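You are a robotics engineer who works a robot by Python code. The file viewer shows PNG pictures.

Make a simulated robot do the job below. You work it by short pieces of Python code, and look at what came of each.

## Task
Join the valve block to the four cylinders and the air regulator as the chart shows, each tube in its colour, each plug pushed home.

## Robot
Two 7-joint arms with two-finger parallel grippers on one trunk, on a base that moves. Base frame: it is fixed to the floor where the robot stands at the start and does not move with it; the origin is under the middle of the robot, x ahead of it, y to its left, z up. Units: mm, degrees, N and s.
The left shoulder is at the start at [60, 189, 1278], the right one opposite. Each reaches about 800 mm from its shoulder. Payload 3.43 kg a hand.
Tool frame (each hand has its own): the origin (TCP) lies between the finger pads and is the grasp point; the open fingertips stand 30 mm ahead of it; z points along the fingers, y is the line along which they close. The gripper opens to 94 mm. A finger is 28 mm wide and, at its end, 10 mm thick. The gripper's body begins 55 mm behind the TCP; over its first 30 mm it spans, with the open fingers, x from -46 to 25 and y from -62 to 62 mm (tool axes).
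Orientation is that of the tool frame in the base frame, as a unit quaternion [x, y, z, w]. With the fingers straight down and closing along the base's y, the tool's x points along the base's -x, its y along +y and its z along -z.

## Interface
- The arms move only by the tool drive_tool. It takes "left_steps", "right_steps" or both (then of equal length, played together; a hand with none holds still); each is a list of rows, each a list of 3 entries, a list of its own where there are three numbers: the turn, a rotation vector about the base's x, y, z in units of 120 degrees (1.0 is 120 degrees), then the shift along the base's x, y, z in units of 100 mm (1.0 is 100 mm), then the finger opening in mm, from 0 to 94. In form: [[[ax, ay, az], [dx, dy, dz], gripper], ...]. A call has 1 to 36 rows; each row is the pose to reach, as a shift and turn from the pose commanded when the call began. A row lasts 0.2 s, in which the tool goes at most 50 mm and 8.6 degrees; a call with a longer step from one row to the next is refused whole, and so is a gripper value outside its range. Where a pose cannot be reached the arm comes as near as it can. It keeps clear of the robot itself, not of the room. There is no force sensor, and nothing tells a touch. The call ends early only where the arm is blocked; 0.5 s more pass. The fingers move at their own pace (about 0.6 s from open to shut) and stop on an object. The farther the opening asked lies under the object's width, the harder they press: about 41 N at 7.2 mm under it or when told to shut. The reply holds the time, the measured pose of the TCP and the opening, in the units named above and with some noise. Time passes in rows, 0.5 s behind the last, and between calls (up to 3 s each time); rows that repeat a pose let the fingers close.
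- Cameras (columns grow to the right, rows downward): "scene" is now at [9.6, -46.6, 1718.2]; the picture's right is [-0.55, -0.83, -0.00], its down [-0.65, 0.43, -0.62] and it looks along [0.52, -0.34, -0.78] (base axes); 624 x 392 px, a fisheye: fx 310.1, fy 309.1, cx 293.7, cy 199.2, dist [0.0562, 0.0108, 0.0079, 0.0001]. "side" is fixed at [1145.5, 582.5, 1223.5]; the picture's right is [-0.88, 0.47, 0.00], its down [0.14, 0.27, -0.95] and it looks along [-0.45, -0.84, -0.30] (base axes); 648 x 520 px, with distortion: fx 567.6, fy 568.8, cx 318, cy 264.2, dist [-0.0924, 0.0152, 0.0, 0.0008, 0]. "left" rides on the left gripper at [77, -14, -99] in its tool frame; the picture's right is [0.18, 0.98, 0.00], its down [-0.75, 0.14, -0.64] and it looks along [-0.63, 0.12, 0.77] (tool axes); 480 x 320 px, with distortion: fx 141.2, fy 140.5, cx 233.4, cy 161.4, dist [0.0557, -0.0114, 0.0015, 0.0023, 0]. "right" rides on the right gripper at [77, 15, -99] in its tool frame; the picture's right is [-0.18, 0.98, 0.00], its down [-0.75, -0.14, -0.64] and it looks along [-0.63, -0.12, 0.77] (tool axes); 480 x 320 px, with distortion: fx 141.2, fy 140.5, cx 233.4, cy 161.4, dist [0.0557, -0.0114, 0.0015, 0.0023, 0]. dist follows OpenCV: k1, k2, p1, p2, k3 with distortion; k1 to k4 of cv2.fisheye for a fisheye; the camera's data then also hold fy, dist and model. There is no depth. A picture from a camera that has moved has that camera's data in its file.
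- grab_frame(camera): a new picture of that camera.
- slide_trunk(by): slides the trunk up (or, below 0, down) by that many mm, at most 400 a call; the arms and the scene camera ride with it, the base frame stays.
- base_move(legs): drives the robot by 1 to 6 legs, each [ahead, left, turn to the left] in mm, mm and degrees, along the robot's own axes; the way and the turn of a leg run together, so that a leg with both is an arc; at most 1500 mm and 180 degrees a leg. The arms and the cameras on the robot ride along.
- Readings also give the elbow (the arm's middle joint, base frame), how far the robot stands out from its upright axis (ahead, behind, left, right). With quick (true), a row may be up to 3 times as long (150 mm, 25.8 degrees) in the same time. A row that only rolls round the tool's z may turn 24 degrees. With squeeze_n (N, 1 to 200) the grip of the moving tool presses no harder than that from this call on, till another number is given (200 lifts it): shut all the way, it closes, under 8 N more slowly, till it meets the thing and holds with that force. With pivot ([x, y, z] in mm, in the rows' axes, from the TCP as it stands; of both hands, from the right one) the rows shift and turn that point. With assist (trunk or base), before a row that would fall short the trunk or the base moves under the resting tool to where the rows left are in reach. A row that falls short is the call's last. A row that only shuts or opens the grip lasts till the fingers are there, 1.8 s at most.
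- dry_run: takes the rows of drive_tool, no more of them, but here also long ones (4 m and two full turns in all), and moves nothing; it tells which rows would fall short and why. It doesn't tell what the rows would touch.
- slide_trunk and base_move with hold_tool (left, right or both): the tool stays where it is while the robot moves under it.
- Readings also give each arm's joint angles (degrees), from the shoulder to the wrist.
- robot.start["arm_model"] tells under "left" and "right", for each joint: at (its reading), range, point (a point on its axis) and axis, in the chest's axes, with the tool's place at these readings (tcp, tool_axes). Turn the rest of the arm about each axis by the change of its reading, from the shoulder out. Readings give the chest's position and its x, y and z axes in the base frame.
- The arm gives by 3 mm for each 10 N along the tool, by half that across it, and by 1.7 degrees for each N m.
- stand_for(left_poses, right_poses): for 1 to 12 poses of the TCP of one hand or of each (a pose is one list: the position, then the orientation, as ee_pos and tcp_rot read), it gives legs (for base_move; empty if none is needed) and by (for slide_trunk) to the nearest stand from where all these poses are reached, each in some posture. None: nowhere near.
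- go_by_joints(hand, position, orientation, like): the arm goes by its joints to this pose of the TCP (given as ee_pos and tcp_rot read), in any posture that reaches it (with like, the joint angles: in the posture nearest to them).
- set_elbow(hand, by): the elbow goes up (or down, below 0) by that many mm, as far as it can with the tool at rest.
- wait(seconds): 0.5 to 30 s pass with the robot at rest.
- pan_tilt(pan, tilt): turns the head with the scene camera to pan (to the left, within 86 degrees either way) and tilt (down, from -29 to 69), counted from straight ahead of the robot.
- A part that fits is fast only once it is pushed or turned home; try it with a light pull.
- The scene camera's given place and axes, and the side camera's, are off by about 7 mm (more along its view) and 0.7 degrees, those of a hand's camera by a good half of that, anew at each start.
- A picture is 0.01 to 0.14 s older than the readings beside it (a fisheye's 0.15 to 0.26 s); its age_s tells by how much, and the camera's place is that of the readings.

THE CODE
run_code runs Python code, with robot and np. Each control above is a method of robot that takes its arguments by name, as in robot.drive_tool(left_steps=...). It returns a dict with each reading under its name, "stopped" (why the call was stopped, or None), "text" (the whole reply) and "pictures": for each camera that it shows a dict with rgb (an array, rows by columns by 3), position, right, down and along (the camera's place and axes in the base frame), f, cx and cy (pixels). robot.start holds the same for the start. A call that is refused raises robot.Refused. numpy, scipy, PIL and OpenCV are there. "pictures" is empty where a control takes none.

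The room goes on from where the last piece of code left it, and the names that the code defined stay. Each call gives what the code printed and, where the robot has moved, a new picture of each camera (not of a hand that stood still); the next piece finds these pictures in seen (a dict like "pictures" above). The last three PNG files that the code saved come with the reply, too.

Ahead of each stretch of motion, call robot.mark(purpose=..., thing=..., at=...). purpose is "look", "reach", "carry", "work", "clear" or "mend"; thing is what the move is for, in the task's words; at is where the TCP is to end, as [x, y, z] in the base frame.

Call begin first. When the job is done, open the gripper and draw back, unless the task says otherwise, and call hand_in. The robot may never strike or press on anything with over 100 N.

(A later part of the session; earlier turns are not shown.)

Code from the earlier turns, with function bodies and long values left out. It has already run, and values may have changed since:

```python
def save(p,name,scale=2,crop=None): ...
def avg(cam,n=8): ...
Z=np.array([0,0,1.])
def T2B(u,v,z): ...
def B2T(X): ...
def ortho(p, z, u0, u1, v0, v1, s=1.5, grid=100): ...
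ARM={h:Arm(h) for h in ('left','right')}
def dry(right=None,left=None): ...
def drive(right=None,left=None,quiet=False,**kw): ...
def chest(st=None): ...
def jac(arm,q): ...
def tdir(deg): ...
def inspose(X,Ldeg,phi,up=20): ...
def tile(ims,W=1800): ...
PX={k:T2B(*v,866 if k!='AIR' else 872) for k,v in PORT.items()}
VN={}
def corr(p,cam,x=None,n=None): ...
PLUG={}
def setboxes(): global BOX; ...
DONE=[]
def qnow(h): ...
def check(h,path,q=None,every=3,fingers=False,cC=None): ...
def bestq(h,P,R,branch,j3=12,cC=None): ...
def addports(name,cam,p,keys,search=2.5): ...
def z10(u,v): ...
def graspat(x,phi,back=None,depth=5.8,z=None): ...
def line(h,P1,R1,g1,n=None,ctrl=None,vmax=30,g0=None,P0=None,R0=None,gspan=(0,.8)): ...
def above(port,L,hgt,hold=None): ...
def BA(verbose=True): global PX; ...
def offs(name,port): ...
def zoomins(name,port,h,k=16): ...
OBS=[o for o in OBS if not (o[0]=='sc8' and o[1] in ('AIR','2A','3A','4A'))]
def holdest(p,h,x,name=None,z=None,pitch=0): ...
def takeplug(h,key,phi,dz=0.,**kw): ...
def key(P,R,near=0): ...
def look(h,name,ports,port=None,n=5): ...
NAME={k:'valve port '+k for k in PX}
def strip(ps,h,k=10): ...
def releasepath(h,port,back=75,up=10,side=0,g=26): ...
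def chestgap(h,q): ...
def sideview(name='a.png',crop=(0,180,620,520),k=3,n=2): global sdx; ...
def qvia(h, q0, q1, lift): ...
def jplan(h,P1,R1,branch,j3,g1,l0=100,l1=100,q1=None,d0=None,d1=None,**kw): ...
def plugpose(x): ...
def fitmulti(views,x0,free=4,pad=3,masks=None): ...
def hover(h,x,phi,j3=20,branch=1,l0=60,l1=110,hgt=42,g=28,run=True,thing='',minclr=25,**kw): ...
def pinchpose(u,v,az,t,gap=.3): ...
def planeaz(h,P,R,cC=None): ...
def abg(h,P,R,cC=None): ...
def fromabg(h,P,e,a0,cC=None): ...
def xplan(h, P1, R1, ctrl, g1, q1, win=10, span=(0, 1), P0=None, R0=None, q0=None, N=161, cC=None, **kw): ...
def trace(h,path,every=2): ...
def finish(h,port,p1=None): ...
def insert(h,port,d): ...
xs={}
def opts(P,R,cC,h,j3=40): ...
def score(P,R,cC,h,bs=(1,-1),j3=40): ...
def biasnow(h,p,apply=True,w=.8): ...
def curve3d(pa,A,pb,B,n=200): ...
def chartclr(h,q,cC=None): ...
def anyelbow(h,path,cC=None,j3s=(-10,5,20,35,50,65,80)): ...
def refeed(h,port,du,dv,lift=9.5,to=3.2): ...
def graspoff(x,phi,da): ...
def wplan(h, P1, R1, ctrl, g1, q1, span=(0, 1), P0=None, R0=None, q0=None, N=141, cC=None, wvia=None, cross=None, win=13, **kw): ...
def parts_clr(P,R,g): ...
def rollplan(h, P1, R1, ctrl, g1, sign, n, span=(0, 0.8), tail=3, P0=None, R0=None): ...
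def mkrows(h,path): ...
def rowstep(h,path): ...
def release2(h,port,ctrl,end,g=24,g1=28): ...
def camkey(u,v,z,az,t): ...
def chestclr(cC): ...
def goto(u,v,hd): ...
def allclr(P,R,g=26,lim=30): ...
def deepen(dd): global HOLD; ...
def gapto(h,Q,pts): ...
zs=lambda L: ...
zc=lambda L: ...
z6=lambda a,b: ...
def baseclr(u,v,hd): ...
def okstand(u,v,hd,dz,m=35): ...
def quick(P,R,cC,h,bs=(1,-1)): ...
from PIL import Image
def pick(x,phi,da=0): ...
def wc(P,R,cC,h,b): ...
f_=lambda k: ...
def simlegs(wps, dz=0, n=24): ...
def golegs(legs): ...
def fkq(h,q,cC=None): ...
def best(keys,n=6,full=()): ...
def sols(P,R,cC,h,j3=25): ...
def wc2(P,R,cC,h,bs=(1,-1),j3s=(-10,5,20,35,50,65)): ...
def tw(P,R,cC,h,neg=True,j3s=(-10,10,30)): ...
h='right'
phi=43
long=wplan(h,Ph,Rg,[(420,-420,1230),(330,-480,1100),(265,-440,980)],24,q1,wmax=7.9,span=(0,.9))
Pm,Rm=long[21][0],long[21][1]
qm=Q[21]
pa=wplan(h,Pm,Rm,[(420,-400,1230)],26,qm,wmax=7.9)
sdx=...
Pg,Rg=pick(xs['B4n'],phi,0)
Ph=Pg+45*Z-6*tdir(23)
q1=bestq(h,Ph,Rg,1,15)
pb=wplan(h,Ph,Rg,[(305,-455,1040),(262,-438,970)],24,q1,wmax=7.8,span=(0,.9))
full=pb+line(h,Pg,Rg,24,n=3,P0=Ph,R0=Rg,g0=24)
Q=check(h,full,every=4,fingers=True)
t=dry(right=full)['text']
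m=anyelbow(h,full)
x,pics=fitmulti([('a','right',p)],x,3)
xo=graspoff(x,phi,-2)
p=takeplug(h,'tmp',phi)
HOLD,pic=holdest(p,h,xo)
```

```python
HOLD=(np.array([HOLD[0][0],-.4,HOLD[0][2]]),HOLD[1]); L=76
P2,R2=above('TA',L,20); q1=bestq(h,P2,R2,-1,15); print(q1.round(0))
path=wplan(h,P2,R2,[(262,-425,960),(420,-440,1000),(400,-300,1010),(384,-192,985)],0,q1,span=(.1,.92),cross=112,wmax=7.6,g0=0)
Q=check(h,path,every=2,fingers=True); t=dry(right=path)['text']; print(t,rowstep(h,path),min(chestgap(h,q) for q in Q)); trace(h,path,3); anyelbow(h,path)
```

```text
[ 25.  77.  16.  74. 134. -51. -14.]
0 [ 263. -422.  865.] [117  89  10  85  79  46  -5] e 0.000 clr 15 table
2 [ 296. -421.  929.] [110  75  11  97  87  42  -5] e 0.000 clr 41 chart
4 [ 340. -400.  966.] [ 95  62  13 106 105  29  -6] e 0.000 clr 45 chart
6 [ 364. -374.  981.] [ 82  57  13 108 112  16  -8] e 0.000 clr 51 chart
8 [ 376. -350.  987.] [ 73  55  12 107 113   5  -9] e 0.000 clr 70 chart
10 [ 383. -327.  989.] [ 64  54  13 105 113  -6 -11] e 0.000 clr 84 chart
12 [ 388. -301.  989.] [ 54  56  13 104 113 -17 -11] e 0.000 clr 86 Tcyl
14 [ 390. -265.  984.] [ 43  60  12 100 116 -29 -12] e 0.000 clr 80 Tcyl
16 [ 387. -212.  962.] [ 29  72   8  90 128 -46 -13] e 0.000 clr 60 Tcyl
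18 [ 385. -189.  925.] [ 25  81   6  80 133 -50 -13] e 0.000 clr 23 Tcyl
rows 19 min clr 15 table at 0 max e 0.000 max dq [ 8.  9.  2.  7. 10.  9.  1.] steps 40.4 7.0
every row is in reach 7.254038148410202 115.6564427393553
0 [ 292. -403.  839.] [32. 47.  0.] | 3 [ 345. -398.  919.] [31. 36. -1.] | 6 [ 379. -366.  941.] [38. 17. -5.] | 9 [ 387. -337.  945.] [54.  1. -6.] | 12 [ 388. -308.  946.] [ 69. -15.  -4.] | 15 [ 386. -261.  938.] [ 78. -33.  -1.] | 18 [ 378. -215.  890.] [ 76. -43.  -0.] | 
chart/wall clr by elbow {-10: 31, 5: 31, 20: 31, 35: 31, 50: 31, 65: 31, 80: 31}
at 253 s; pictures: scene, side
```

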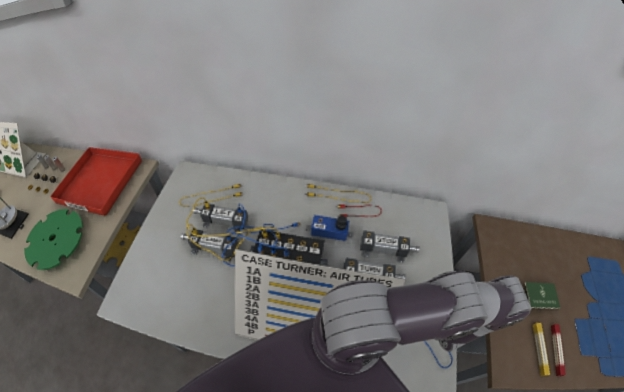

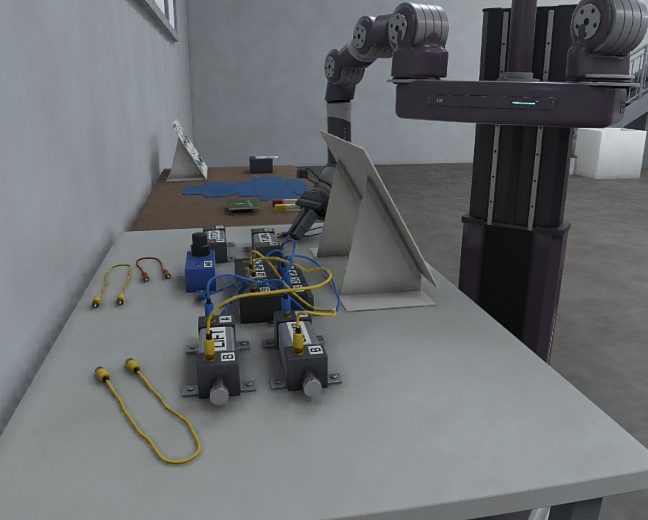

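```python
robot.mark(purpose='carry',thing='the blue tube to TURN A',at=above('TA',L,0)[0].tolist())
drive(right=path); p,sdx,pics=look(h,'R16',['TA','TB','SA','SB']); BA(False); d=offs('R16','TA')
Image.fromarray(zoomins('R16','TA',h)).save('c.png'); save(p,'b.png',2); sideview('a.png',(150,150,400,330),5,4)
```

```text
right T [ 385.5 -189.7  925.5] err(uvz) [0.61, -0.68, 0.86] ang 0.11 w 12.1 q [25.8, 80.3, 7.1, 81.1, 132.3, -49.8, -12.6] chest z 1333.4
R16 TA [ 378.  -214.2] amp 61 rel 0.13; R16 TB [ 376.8 -347.4] amp 17 rel 0.41; R16 SA [ 497.4 -265.2] amp 55 rel 0.15; R16 SB [ 497.  -402.2] amp 29 rel 0.28; 
R16 pin-port (u,v) [0.55, 0.59] face height 19.23 tilt [-0.02, 0.14] VN [0.04, -0.03, 0.34, 0.06, -0.01, -0.02]
at 265 s; pictures: scene, right, side, c.png, b.png, a.png
```

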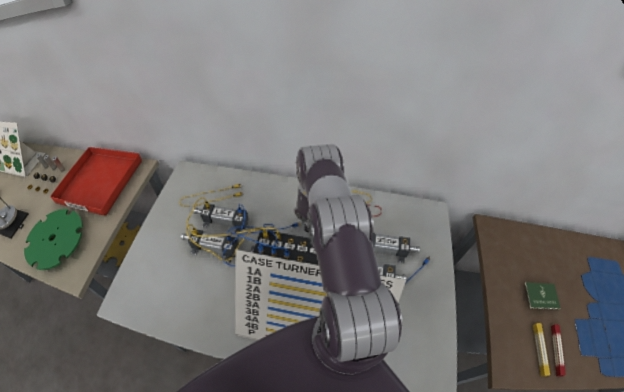

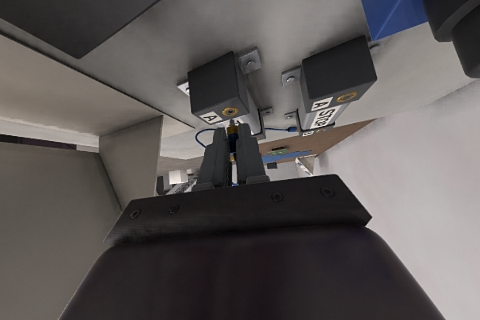

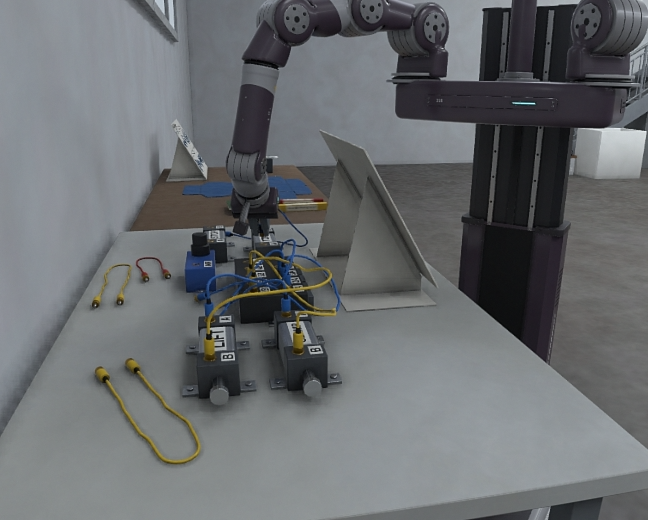

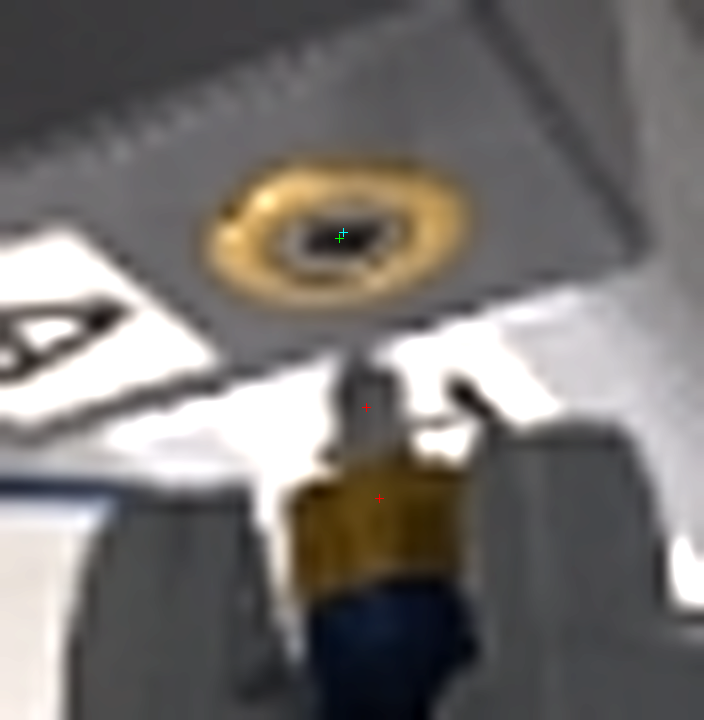

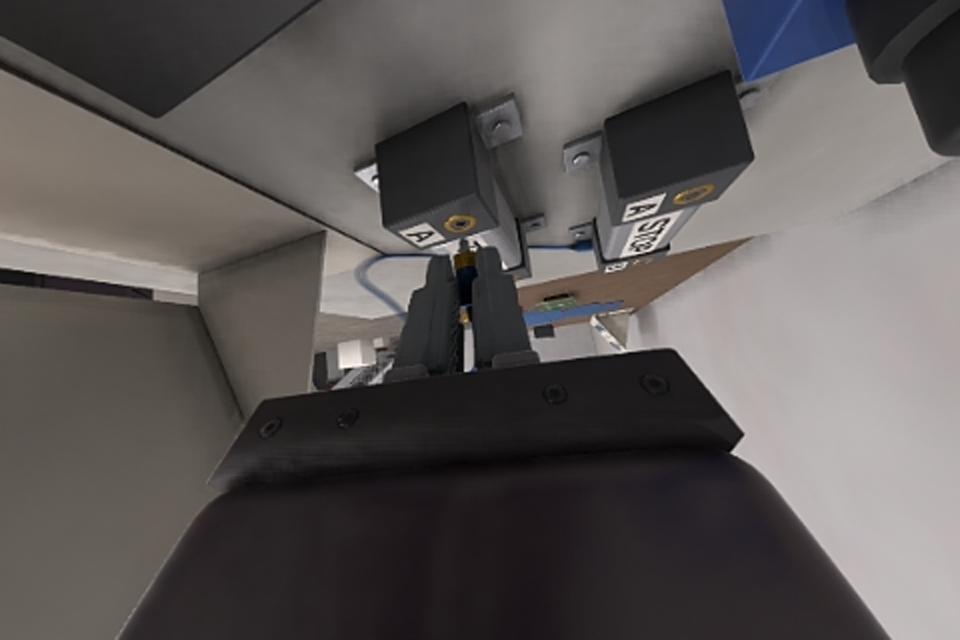

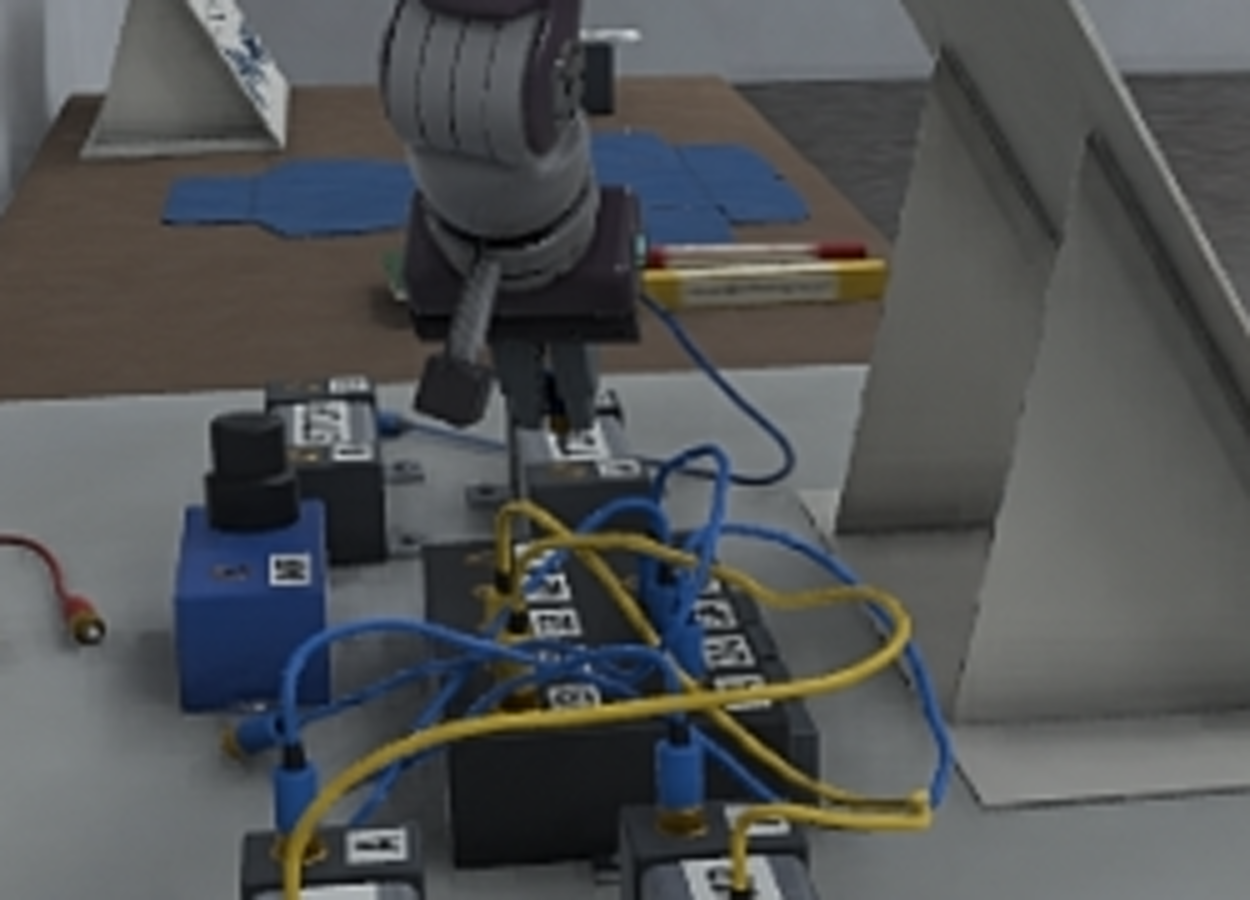

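```python
for o in [o for o in OBS if o[0]=='R16' and o[1] in ('TB','SB')]: OBS.remove(o)
BA(False); d=offs('R16','TA')
ok,ps=insert(h,'TA',d); Image.fromarray(strip(ps,h)).save('c.png'); print(ok)
```

```text
R16 pin-port (u,v) [0.67, 0.82] face height 19.47 tilt [-0.01, 0.07] VN [0.1, 0.01, 0.18, -0.01, -0.01, 0.01]
right T [ 384.  -190.3  909. ] err(uvz) [-0.35, -0.76, 1.17] ang 0.50 w 12.5 q [25.8, 83.3, 6.9, 78.3, 132.3, -50.4, -12.6] chest z 1334.8
   face h 5.97 (cmd 3.20) lag 2.77 lateral [-0.29, -0.86]
right T [ 383.8 -189.7  903.8] err(uvz) [-0.56, -0.09, 5.67] ang 0.95 w 12.5 q [25.5, 85.0, 6.6, 76.5, 132.4, -51.2, -12.7] chest z 1334.2
   face h 0.22 (cmd -6.50) lag 6.72 lateral [-0.85, -1.15]
right T [ 383.4 -191.   906.3] err(uvz) [-0.97, -1.47, -1.23] ang 0.49 w 12.5 q [26.1, 83.3, 7.3, 78.3, 132.1, -49.2, -12.5] chest z 1334.2
   face h 0.18 (cmd 2.90) lag -2.72 lateral [-1.16, -1.24]
   shift press->pull px [-0.12999999523162842, 0.20000000298023224]
True
at 271 s; pictures: scene, right, side, c.png
```

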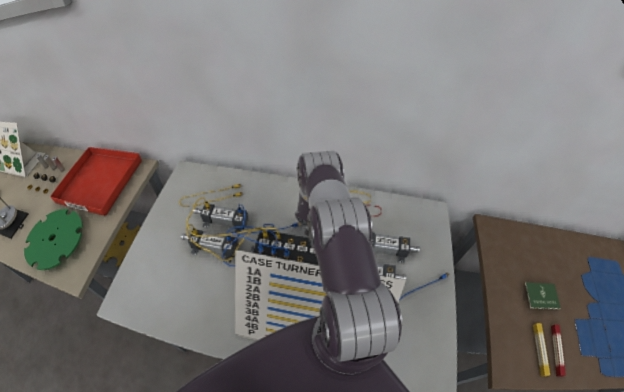

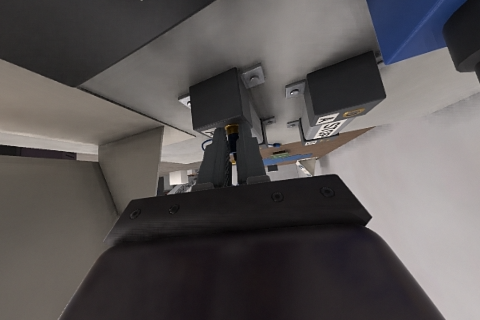

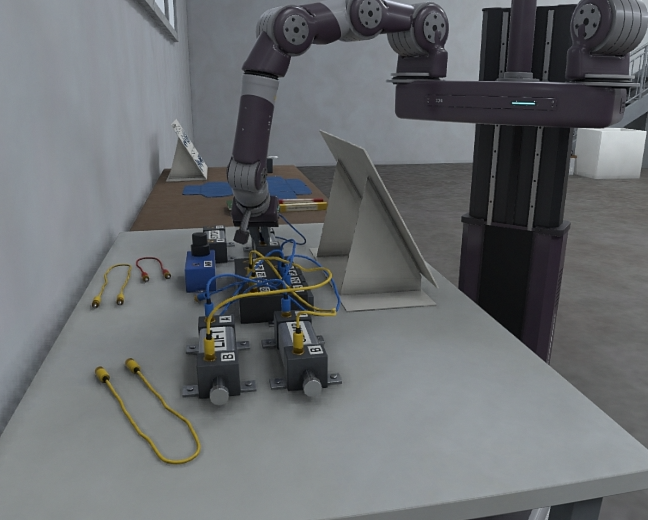

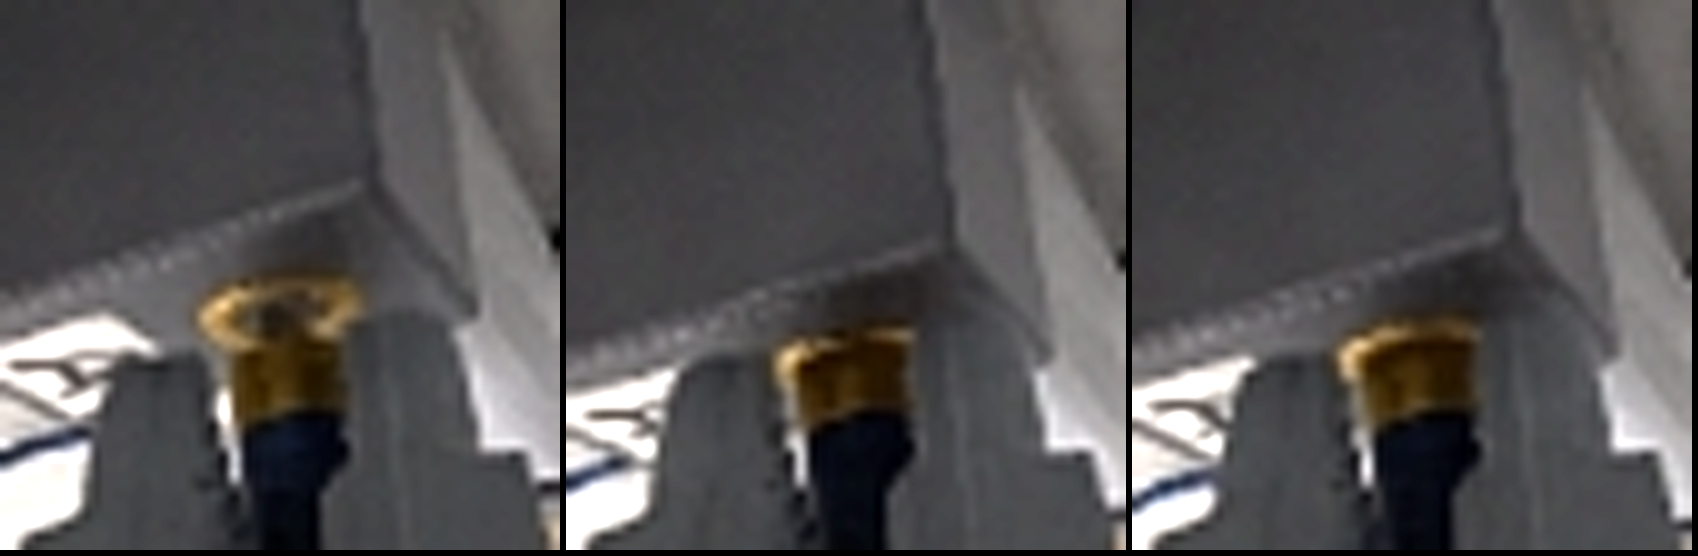

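```python
sc=avg('scene',8); cc=corr(sc,'scene'); save(sc,'b.png',7,(380,225,480,335))
Image.fromarray(ortho(cc,826,200,700,-680,-250,2.4,50)).save('a.png'); sideview('c.png',(190,190,340,270),8,6)
```

```text
at 280 s; pictures: b.png, a.png, c.png
```

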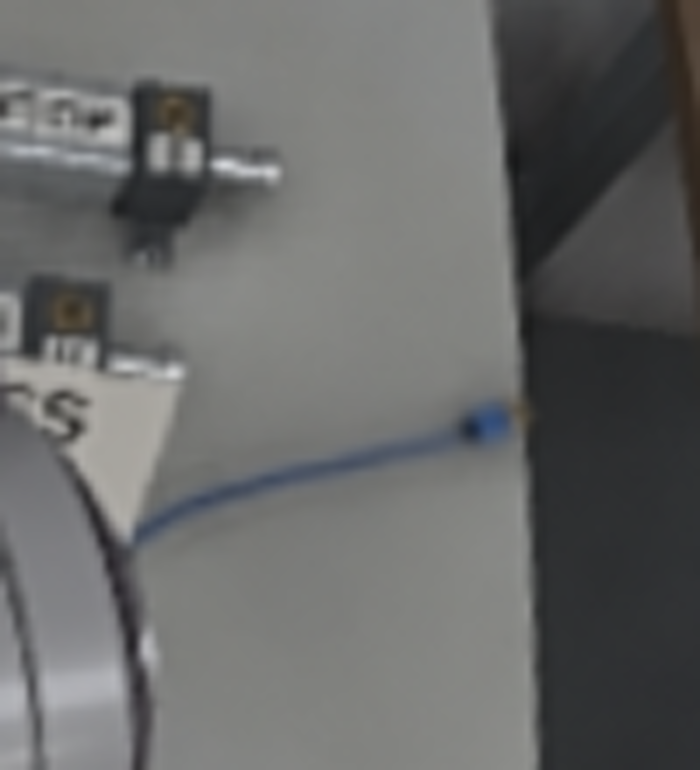

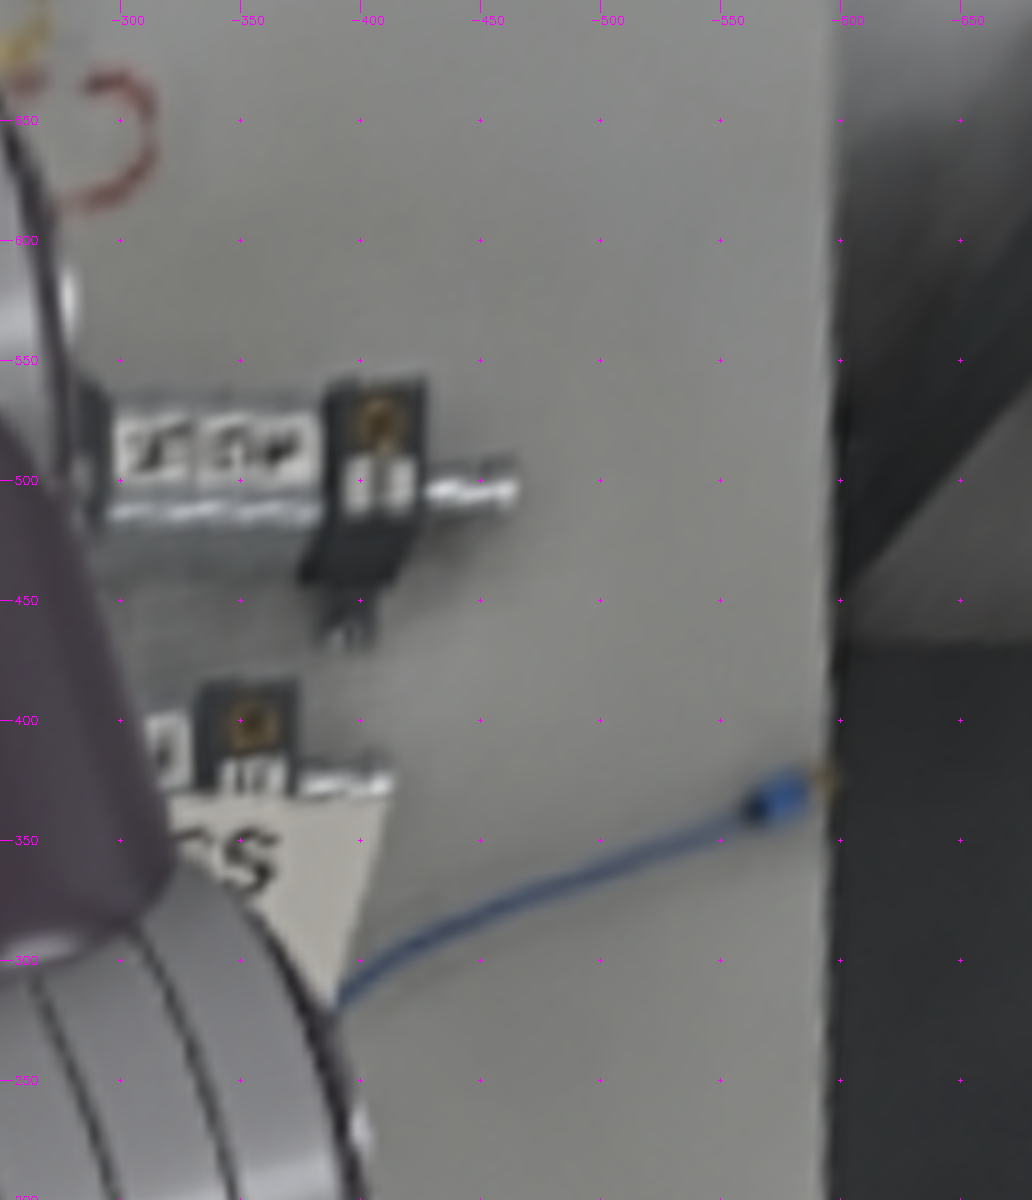

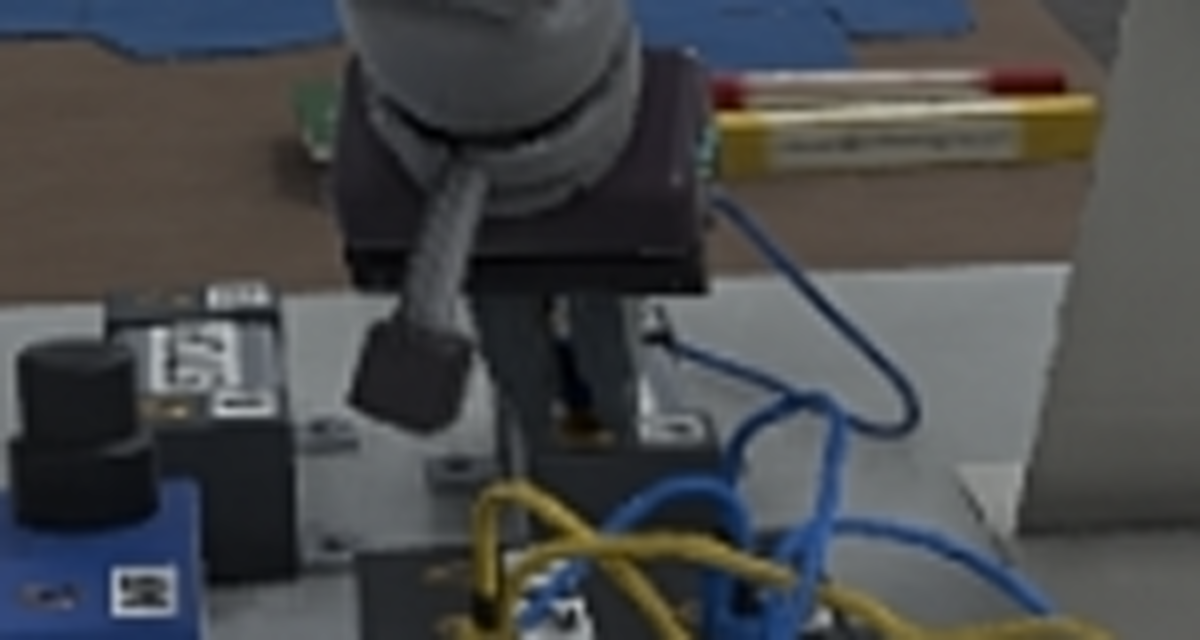

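```python
ims=[]
for i in range(4):
    r=robot.grab_frame(camera='scene'); q_=r['pictures']['scene']; print(r.get('time'),r['text'][:60])
    ims.append(ortho(corr(q_,'scene'),826,280,480,-650,-480,2.4,50))
Image.fromarray(tile(ims)).save('a.png')
```

```text
None taken
None taken
None taken
None taken
at 280 s; pictures: a.png
```

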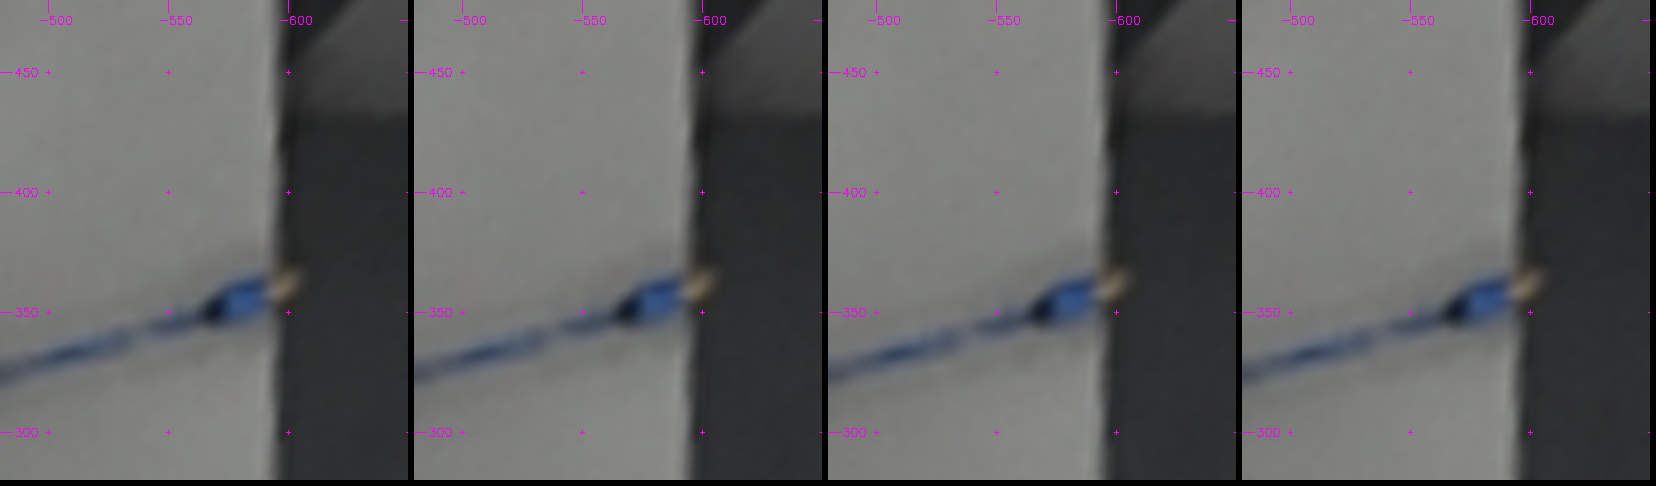

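```python
sc=avg('scene',8); x,pics=fitmulti([('s','scene',sc)],[362,-603,-72,0,0],3); xs['B4f']=x
port='TA'; P0,Rc,_=releasepath(h,port); zt=Rc[:,2]; phi=43
Pg,Rg=pick(x,phi,0); Ph=Pg+48*Z-8*tdir(x[2]); print(sols(Ph,Rg,chest(),h,10)); print(sols(Pg,Rg,chest(),h,10))
for L_ in (-45,-55,-65): print(L_,sols(*inspose(PX['4A'],L_,phi,0),chest(),h,10),wc2(*inspose(PX['4A'],L_,phi,0),chest(),h),{k:float(v) for k,v in allclr(*inspose(PX['4A'],L_,phi,-2),g=24,lim=30).items()})
```

```text
fit [358.2, -596.7, -72.4, 0.0, 0.0] rms 1.32
[86, 84, 8, 89, -148, 48, 1] tw -147 c55chart g154 | [86, 63, 56, 51, 38, -39, 172] tw 209 c45chart g131
[86, 93, 8, 77, -148, 45, -1] tw -148 c46table g135 | [86, 78, 44, 48, 37, -39, 172] tw 209 c44chart g117
-45 [41, 91, 8, 59, -143, -59, 19] tw -124 c13knob g142 68 {'table': 29.2, 'valve': -20.7, 'air': 18.5, 'knob': 17.4, 'plug3A': 17.7}
-55 [44, 89, 8, 67, 45, 53, -163] tw -117 c31knob g146 | [44, 89, 8, 67, -135, -53, 17] tw -117 c31knob g146 97 {'table': 29.2, 'valve': -20.7, 'plug3A': 20.7}
-65 [46, 87, 8, 75, 56, 48, -168] tw -111 c19Tcyl g149 | [46, 87, 8, 75, -124, -48, 12] tw -111 c19Tcyl g149 84 {'table': 29.2, 'valve': -20.7, 'Tcyl': 20.1, 'plug3A': 24.4}
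at 280 s; pictures: none, as the robot has not moved
```

```python
q1=bestq(h,Ph,Rg,1,8); k1=B2T(P0-zt*80); k2=B2T(P0-zt*130+40*Z)
pth=wplan(h,Ph,Rg,[tuple(k1),tuple(k2),(450,-180,1130),(460,-400,1110),(380,-560,1080),(352,-566,990)],24,q1,span=(.1,.93),P0=P0,R0=Rc,g0=24,wvia=[(7,95,-16,-10),(8,-110,16,-2)],wmax=7.9)
path=[(P0,Rc,24)]+pth
Q=check(h,path,every=2,fingers=True); print(len(path),rowstep(h,path),min(chestgap(h,q) for q in Q)); print(dry(right=path[:36])['text']); anyelbow(h,path)
print(gapto(h,Q,[(378,-215,930),(370,-240,960),(340,-290,940),(300,-350,890)]))
```

```text
0 [ 384. -190.  905.] [ 26  84   7  77 132 -50 -13] e 0.000 clr 4 Tcyl
2 [ 393. -162.  944.] [ 22  77   7  83 132 -50 -13] e 0.000 clr 49 Tcyl
4 [ 401. -152.  982.] [ 22  64  10  96 122 -37 -12] e 0.000 clr 79 knob
6 [ 409. -159. 1013.] [ 29  52  14 105 108 -23 -13] e 0.000 clr 87 knob
8 [ 417. -183. 1042.] [ 37  43  18 110  90 -13 -16] e 0.000 clr 106 knob
10 [ 423. -216. 1061.] [ 46  37  21 110  75  -7 -24] e 0.000 clr 117 chart
12 [ 425. -253. 1073.] [ 53  35  21 110  63  -3 -35] e 0.000 clr 104 chart
14 [ 425. -290. 1079.] [ 59  36  17 112  53  -1 -46] e 0.000 clr 91 chart
16 [ 423. -326. 1082.] [ 64  43   5 117  44   0 -57] e 0.000 clr 82 chart
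18 [ 420. -361. 1081.] [  69   53  -12  124  106   -1 -140] e 0.000 clr 78 chart
20 [ 415. -396. 1076.] [  72   55  -13  121  113   -3 -165] e 0.000 clr 94 chart
22 [ 408. -430. 1069.] [  75   57  -13  118  102   -6 -172] e 0.000 clr 119 chart
24 [ 400. -463. 1058.] [  78   62  -17  118   85   -9 -172] e 0.009 clr 123 chart
26 [ 389. -495. 1043.] [  80   66  -17  117   68  -14 -172] e 0.022 clr 121 chart
28 [ 377. -523. 1021.] [  82   70  -17  116   52  -22 -172] e 0.043 clr 116 chart
30 [ 365. -544.  994.] [  83   77  -17  116   40  -35 -172] e 0.077 clr 81 chart
32 [ 352. -558.  947.] [  85   87  -17  115   28  -51 -172] e 0.120 clr 41 chart
34 [ 346. -557.  899.] [  86   96  -17  109   26  -54 -172] e 0.126 clr 29 chart
rows 35 min clr 4 Tcyl at 0 max e 0.126 max dq [ 4.  9. 17.  8. 46.  9. 56.] steps 34.2 7.7
35 11.565594977867724 152.69069524331218
right hand would fall short: row 25, 26, 27, 28, 29, 30, 31, 32, 33, 34, 35 (row 25: joint 7 at its end (1 is at the shoulder); short by 9.0 mm and 4.0 degrees; another posture of the arm reaches the last pose; with assist the robot looks for a place from which the rows are in reach)
chart/wall clr by elbow {-10: 53, 5: 53, 20: 53, 35: 53, 50: 47, 65: 37, 80: 22}
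[9, 11, 20, 35, 47, 57, 67, 73, 75, 78, 81, 85, 91, 98, 106, 115, 125, 135, 143, 149, 156, 164, 172, 180, 184, 186, 189, 192, 190, 181, 166, 147, 124, 105, 96]
at 280 s; pictures: scene, side
```

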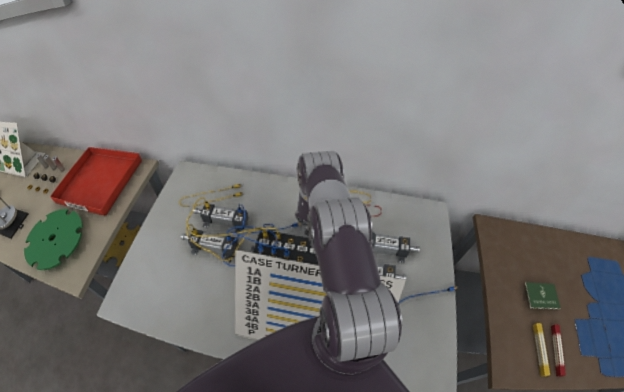

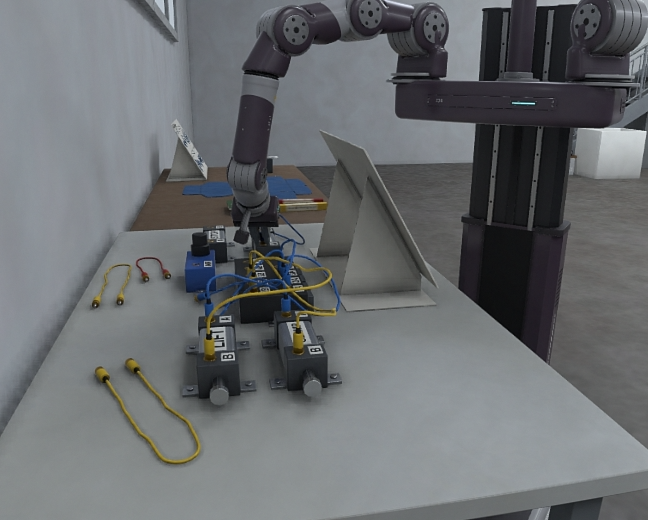

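```python
def atq(h,Ptab,w,j3=10,cC=None):
    # pose at a table point with given wrist joints
    c,C=cC or chest(); arm=ARM[h]; q=qnow(h).copy(); q[2]=j3; q[4:]=w; q[1]=50; q[3]=90; tgt=C.T@(T2B(*Ptab)-c); fr=[0,1,3]
    sy=190.3 if h=='left' else -187.4; q[0]=(1 if h=='left' else -1)*np.degrees(np.arctan2(tgt[1]-sy,tgt[0]-58))
    for _ in range(40):
        pp,R,J=jac(arm,q); Jv=J[:3][:,fr]; q[fr]+=np.clip(np.degrees(np.linalg.solve(Jv.T@Jv+4*np.eye(3),Jv.T@(tgt-pp))),-10,10)
    return (*fkq(h,q,cC),q)
Pm,Rm,qm=atq(h,(470,-380,1070),(-15,-24,-8)); print(qm.round(0),key(Pm,Rm).round(0))
pa=[(P0,Rc,24)]+wplan(h,Pm,Rm,[tuple(k1),tuple(k2),(470,-200,1100)],26,qm,span=(.15,1),P0=P0,R0=Rc,g0=24,wvia=[(8,70,-30,-11)],wmax=7.6)
Q=check(h,pa,every=3,fingers=True); t=dry(right=pa)['text']; print(t,rowstep(h,pa),min(chestgap(h,q) for q in Q))
print(gapto(h,Q,[(378,-215,930),(370,-240,960),(340,-290,940),(300,-350,890)]))
pb=wplan(h,Ph,Rg,[(440,-520,1070),(355,-566,1000)],24,q1,span=(0,.9),P0=Pm,R0=Rm,q0=qm,g0=26,wvia=[(9,-24,16,-6)],wmax=7.6)
Q2=check(h,pb,q=Q[-1],every=3,fingers=True)
```

```text
[ 72.  48.  10. 111. -15. -24.  -8.] [ 470. -380. 1070.  175.  -34.    7.]
0 [ 384. -190.  905.] [ 26  84   7  77 132 -50 -13] e 0.000 clr 4 Tcyl
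3 [ 396. -155.  957.] [ 20  73   8  87 127 -48 -13] e 0.000 clr 63 Tcyl
6 [ 406. -147.  992.] [ 19  62  12  98 108 -40 -13] e 0.000 clr 78 knob
9 [ 420. -156. 1025.] [ 24  51  17 108  83 -32 -14] e 0.000 clr 89 knob
12 [ 439. -191. 1056.] [ 36  40  22 112  50 -26 -14] e 0.000 clr 91 chart
15 [ 464. -290. 1077.] [ 58  35  27 108   3 -22  -9] e 0.000 clr 96 chart
18 [ 470. -380. 1070.] [ 72  40  25 102 -16 -22  -6] e 0.000 clr 98 chart
rows 19 min clr 4 Tcyl at 0 max e 0.000 max dq [ 8.  5.  2.  4. 17.  3.  2.] steps 42.3 7.3
every row is in reach 7.331448934287372 170.23127971598157
[9, 11, 20, 30, 40, 50, 59, 67, 76, 83, 88, 91, 96, 102, 113, 130, 145, 150, 152]
0 [ 467. -393. 1070.] [ 73  40  24 101 -17 -18  -6] e 0.000 clr 99 chart
3 [ 444. -459. 1060.] [ 77  55   1  98 -23  11  -5] e 0.000 clr 123 chart
6 [ 416. -505. 1039.] [ 78  63   0  88 -41  28  -3] e 0.000 clr 150 chart
9 [ 400. -525. 1022.] [ 76  67   1  84 -59  36  -2] e 0.000 clr 162 Srod
12 [ 387. -537. 1006.] [ 74  70   4  84 -79  42  -2] e 0.000 clr 148 table
15 [ 375. -547.  987.] [ 75  72   9  86 -99  45  -1] e 0.000 clr 128 chart
18 [ 362. -554.  962.] [  79   73   13   88 -124   47   -1] e 0.000 clr 88 chart
21 [ 347. -558.  914.] [  86   78   16   86 -148   47    0] e 0.000 clr 57 chart
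22 [ 346. -557.  899.] [  86   80   16   84 -148   47    0] e 0.000 clr 49 table
rows 23 min clr 49 table at 22 max e 0.000 max dq [ 3.  8. 13.  5. 10. 10.  3.] steps 273.0 97.9
at 280 s; pictures: scene, side
```

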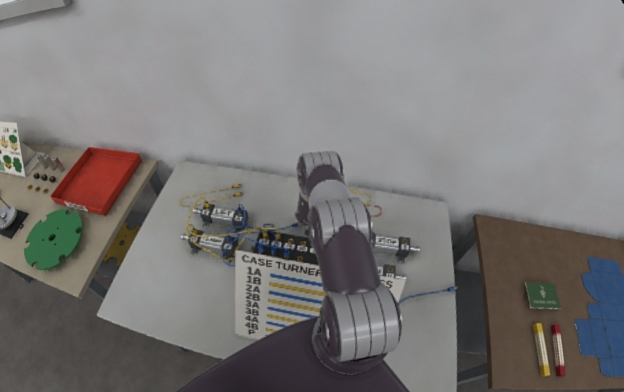

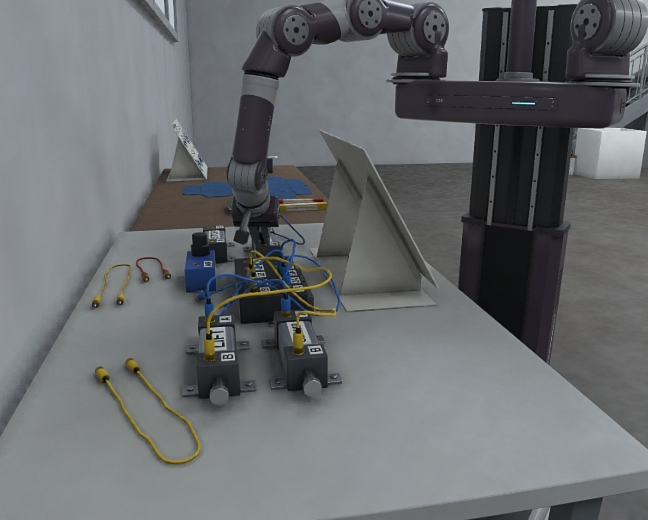

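```python
g_=gapto(h,Q,[(363,0,930),(352,15,965),(345,50,965),(423,44,930),(415,60,950)]); print(g_)
if min(g_)>10:
    robot.mark(purpose='clear',thing='let go of the plug in '+NAME['TA'],at=Pm.tolist())
    drive(right=pa); DONE.append('TA'); setboxes()
    p=avg(h,4); save(p,'b.png',2); sc=avg('scene',4); Image.fromarray(ortho(corr(sc,'scene'),826,200,700,-680,-150,2,50)).save('a.png'); sideview('c.png',(190,190,340,270),8,4)
```

```text
[47, 40, 37, 31, 25, 28, 39, 55, 74, 95, 118, 142, 171, 205, 247, 283, 316, 341, 352]
right T [ 471.7 -380.7 1070.8] err(uvz) [1.75, -0.73, 0.83] ang 0.16 w 25.4 q [71.7, 38.5, 26.9, 100.5, -17.1, -21.3, -5.7] chest z 1333.7
at 285 s; pictures: scene, right, side, b.png, a.png, c.png
```

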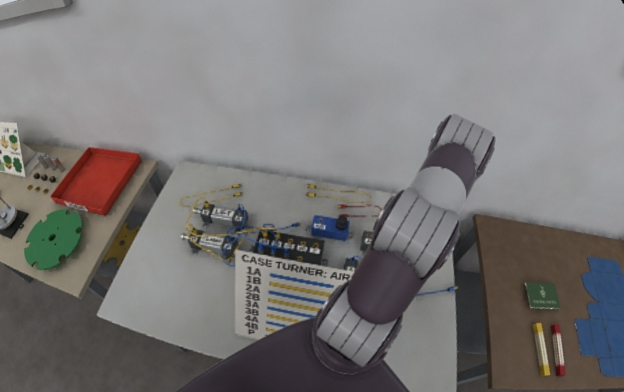

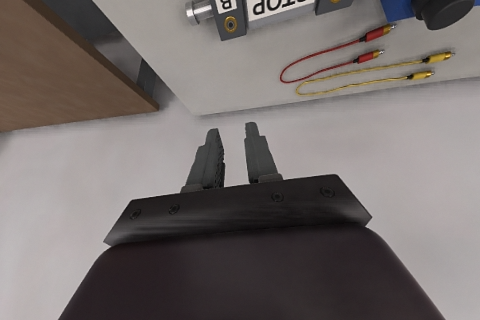

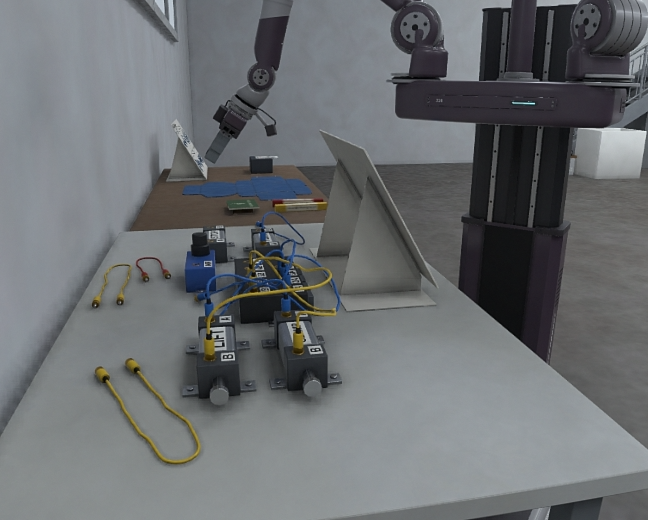

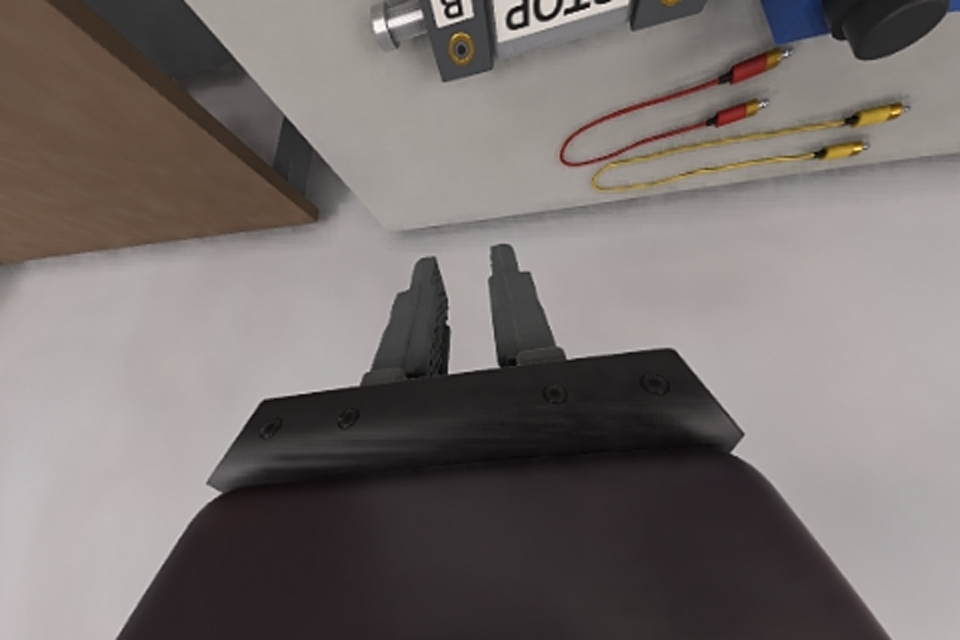

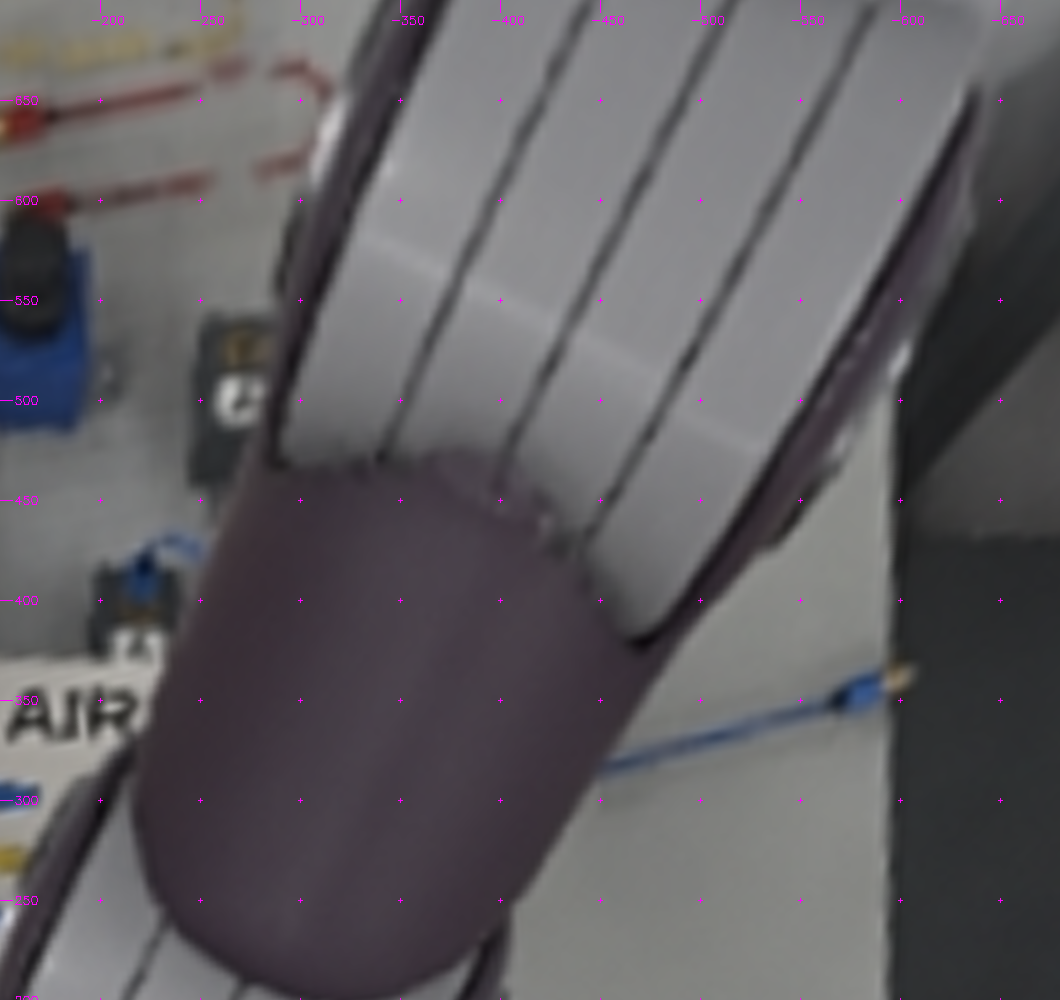

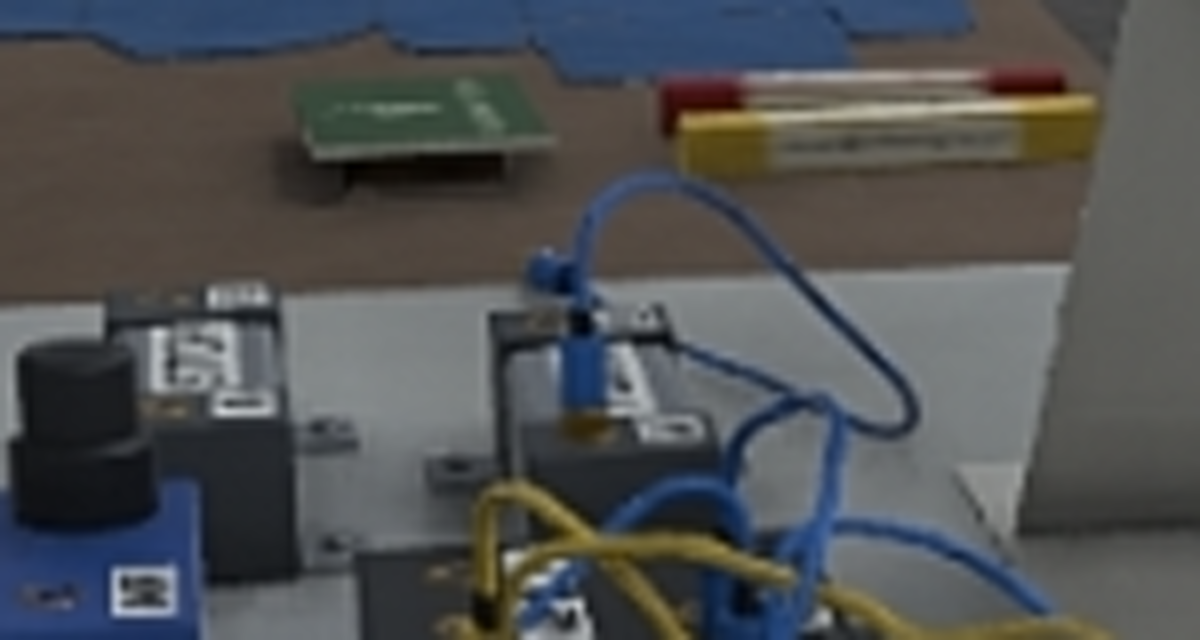

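```python
pRY=p; sdx=avg('side',4)
for k in ('Rn','Rf','Y1n','Y1f'):
    xx,pics=fitmulti([('a','right',p),('b','side',sdx)],xs[k],3); xs[k]=xx
Image.fromarray(ortho(corr(pRY,'right'),822,560,760,-360,20,3,50)).save('a.png')
pb=wplan(h,Ph,Rg,[(440,-520,1070),(355,-566,1000)],24,q1,span=(0,.9),wvia=[(20,-24,16,-6)],wmax=7.6)
Q=check(h,pb,every=4,fingers=True); t=dry(right=pb)['text']; print(t,rowstep(h,pb)); m=anyelbow(h,pb[-6:],j3s=(-10,10,30,45))
if t.startswith('every') and rowstep(h,pb)<8.55 and m>25:
    robot.mark(purpose='reach',thing='the other end of the blue tube, for 4A',at=Pg.tolist())
    drive(right=pb); p=avg(h,5); save(p,'b.png',2); sdx=avg('side',4)
    x,pics=fitmulti([('a','right',p)],xs['B4f'],3); biasnow(h,p,apply=False); Image.fromarray(tile(pics)).save('c.png')
```

```text
fit [593.5, -153.9, 103.8, 0.0, 0.0] rms 0.88
fit [637.9, -143.1, 102.3, 0.0, 0.0] rms 0.85
fit [674.1, -14.2, 95.4, 0.0, 0.0] rms 0.96
fit [718.3, -8.7, 91.9, 0.0, 0.0] rms 1.06
0 [ 467. -393. 1070.] [ 73  39  26  99 -17 -18  -6] e 0.000 clr 99 chart
4 [ 433. -480. 1053.] [ 78  45  28  75 -26  22  -8] e 0.000 clr 134 chart
8 [ 405. -519. 1028.] [ 76  53  28  67 -49  37  -8] e 0.000 clr 161 Srod
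12 [ 387. -537. 1006.] [ 74  58  32  64 -73  43  -9] e 0.000 clr 148 table
16 [ 371. -549.  980.] [  76   59   40   65 -101   45  -10] e 0.000 clr 112 chart
20 [ 353. -557.  937.] [  84   59   49   63 -138   41   -7] e 0.000 clr 59 chart
22 [ 346. -557.  899.] [  86   66   48   58 -143   41   -6] e 0.000 clr 49 table
rows 23 min clr 49 table at 22 max e 0.000 max dq [ 3.  4.  5. 10. 11. 12.  2.] steps 25.9 7.2
every row is in reach 8.106108969982317
chart/wall clr by elbow {-10: 53, 10: 53, 30: 53, 45: 49}
right T [ 345.8 -557.8  899.4] err(uvz) [0.19, -1.04, -0.07] ang 0.10 w 24.4 q [85.8, 65.3, 48.8, 58.5, -144.0, 41.1, -5.8] chest z 1333.4
fit [362.0, -598.0, -69.6, 0.0, 0.0] rms 1.16
bias cam [0.16, -0.18, -0.02] meas [0.19, -1.04, -0.07] ang 0.16 0.10
at 290 s; pictures: scene, right, side, a.png, b.png, c.png
```

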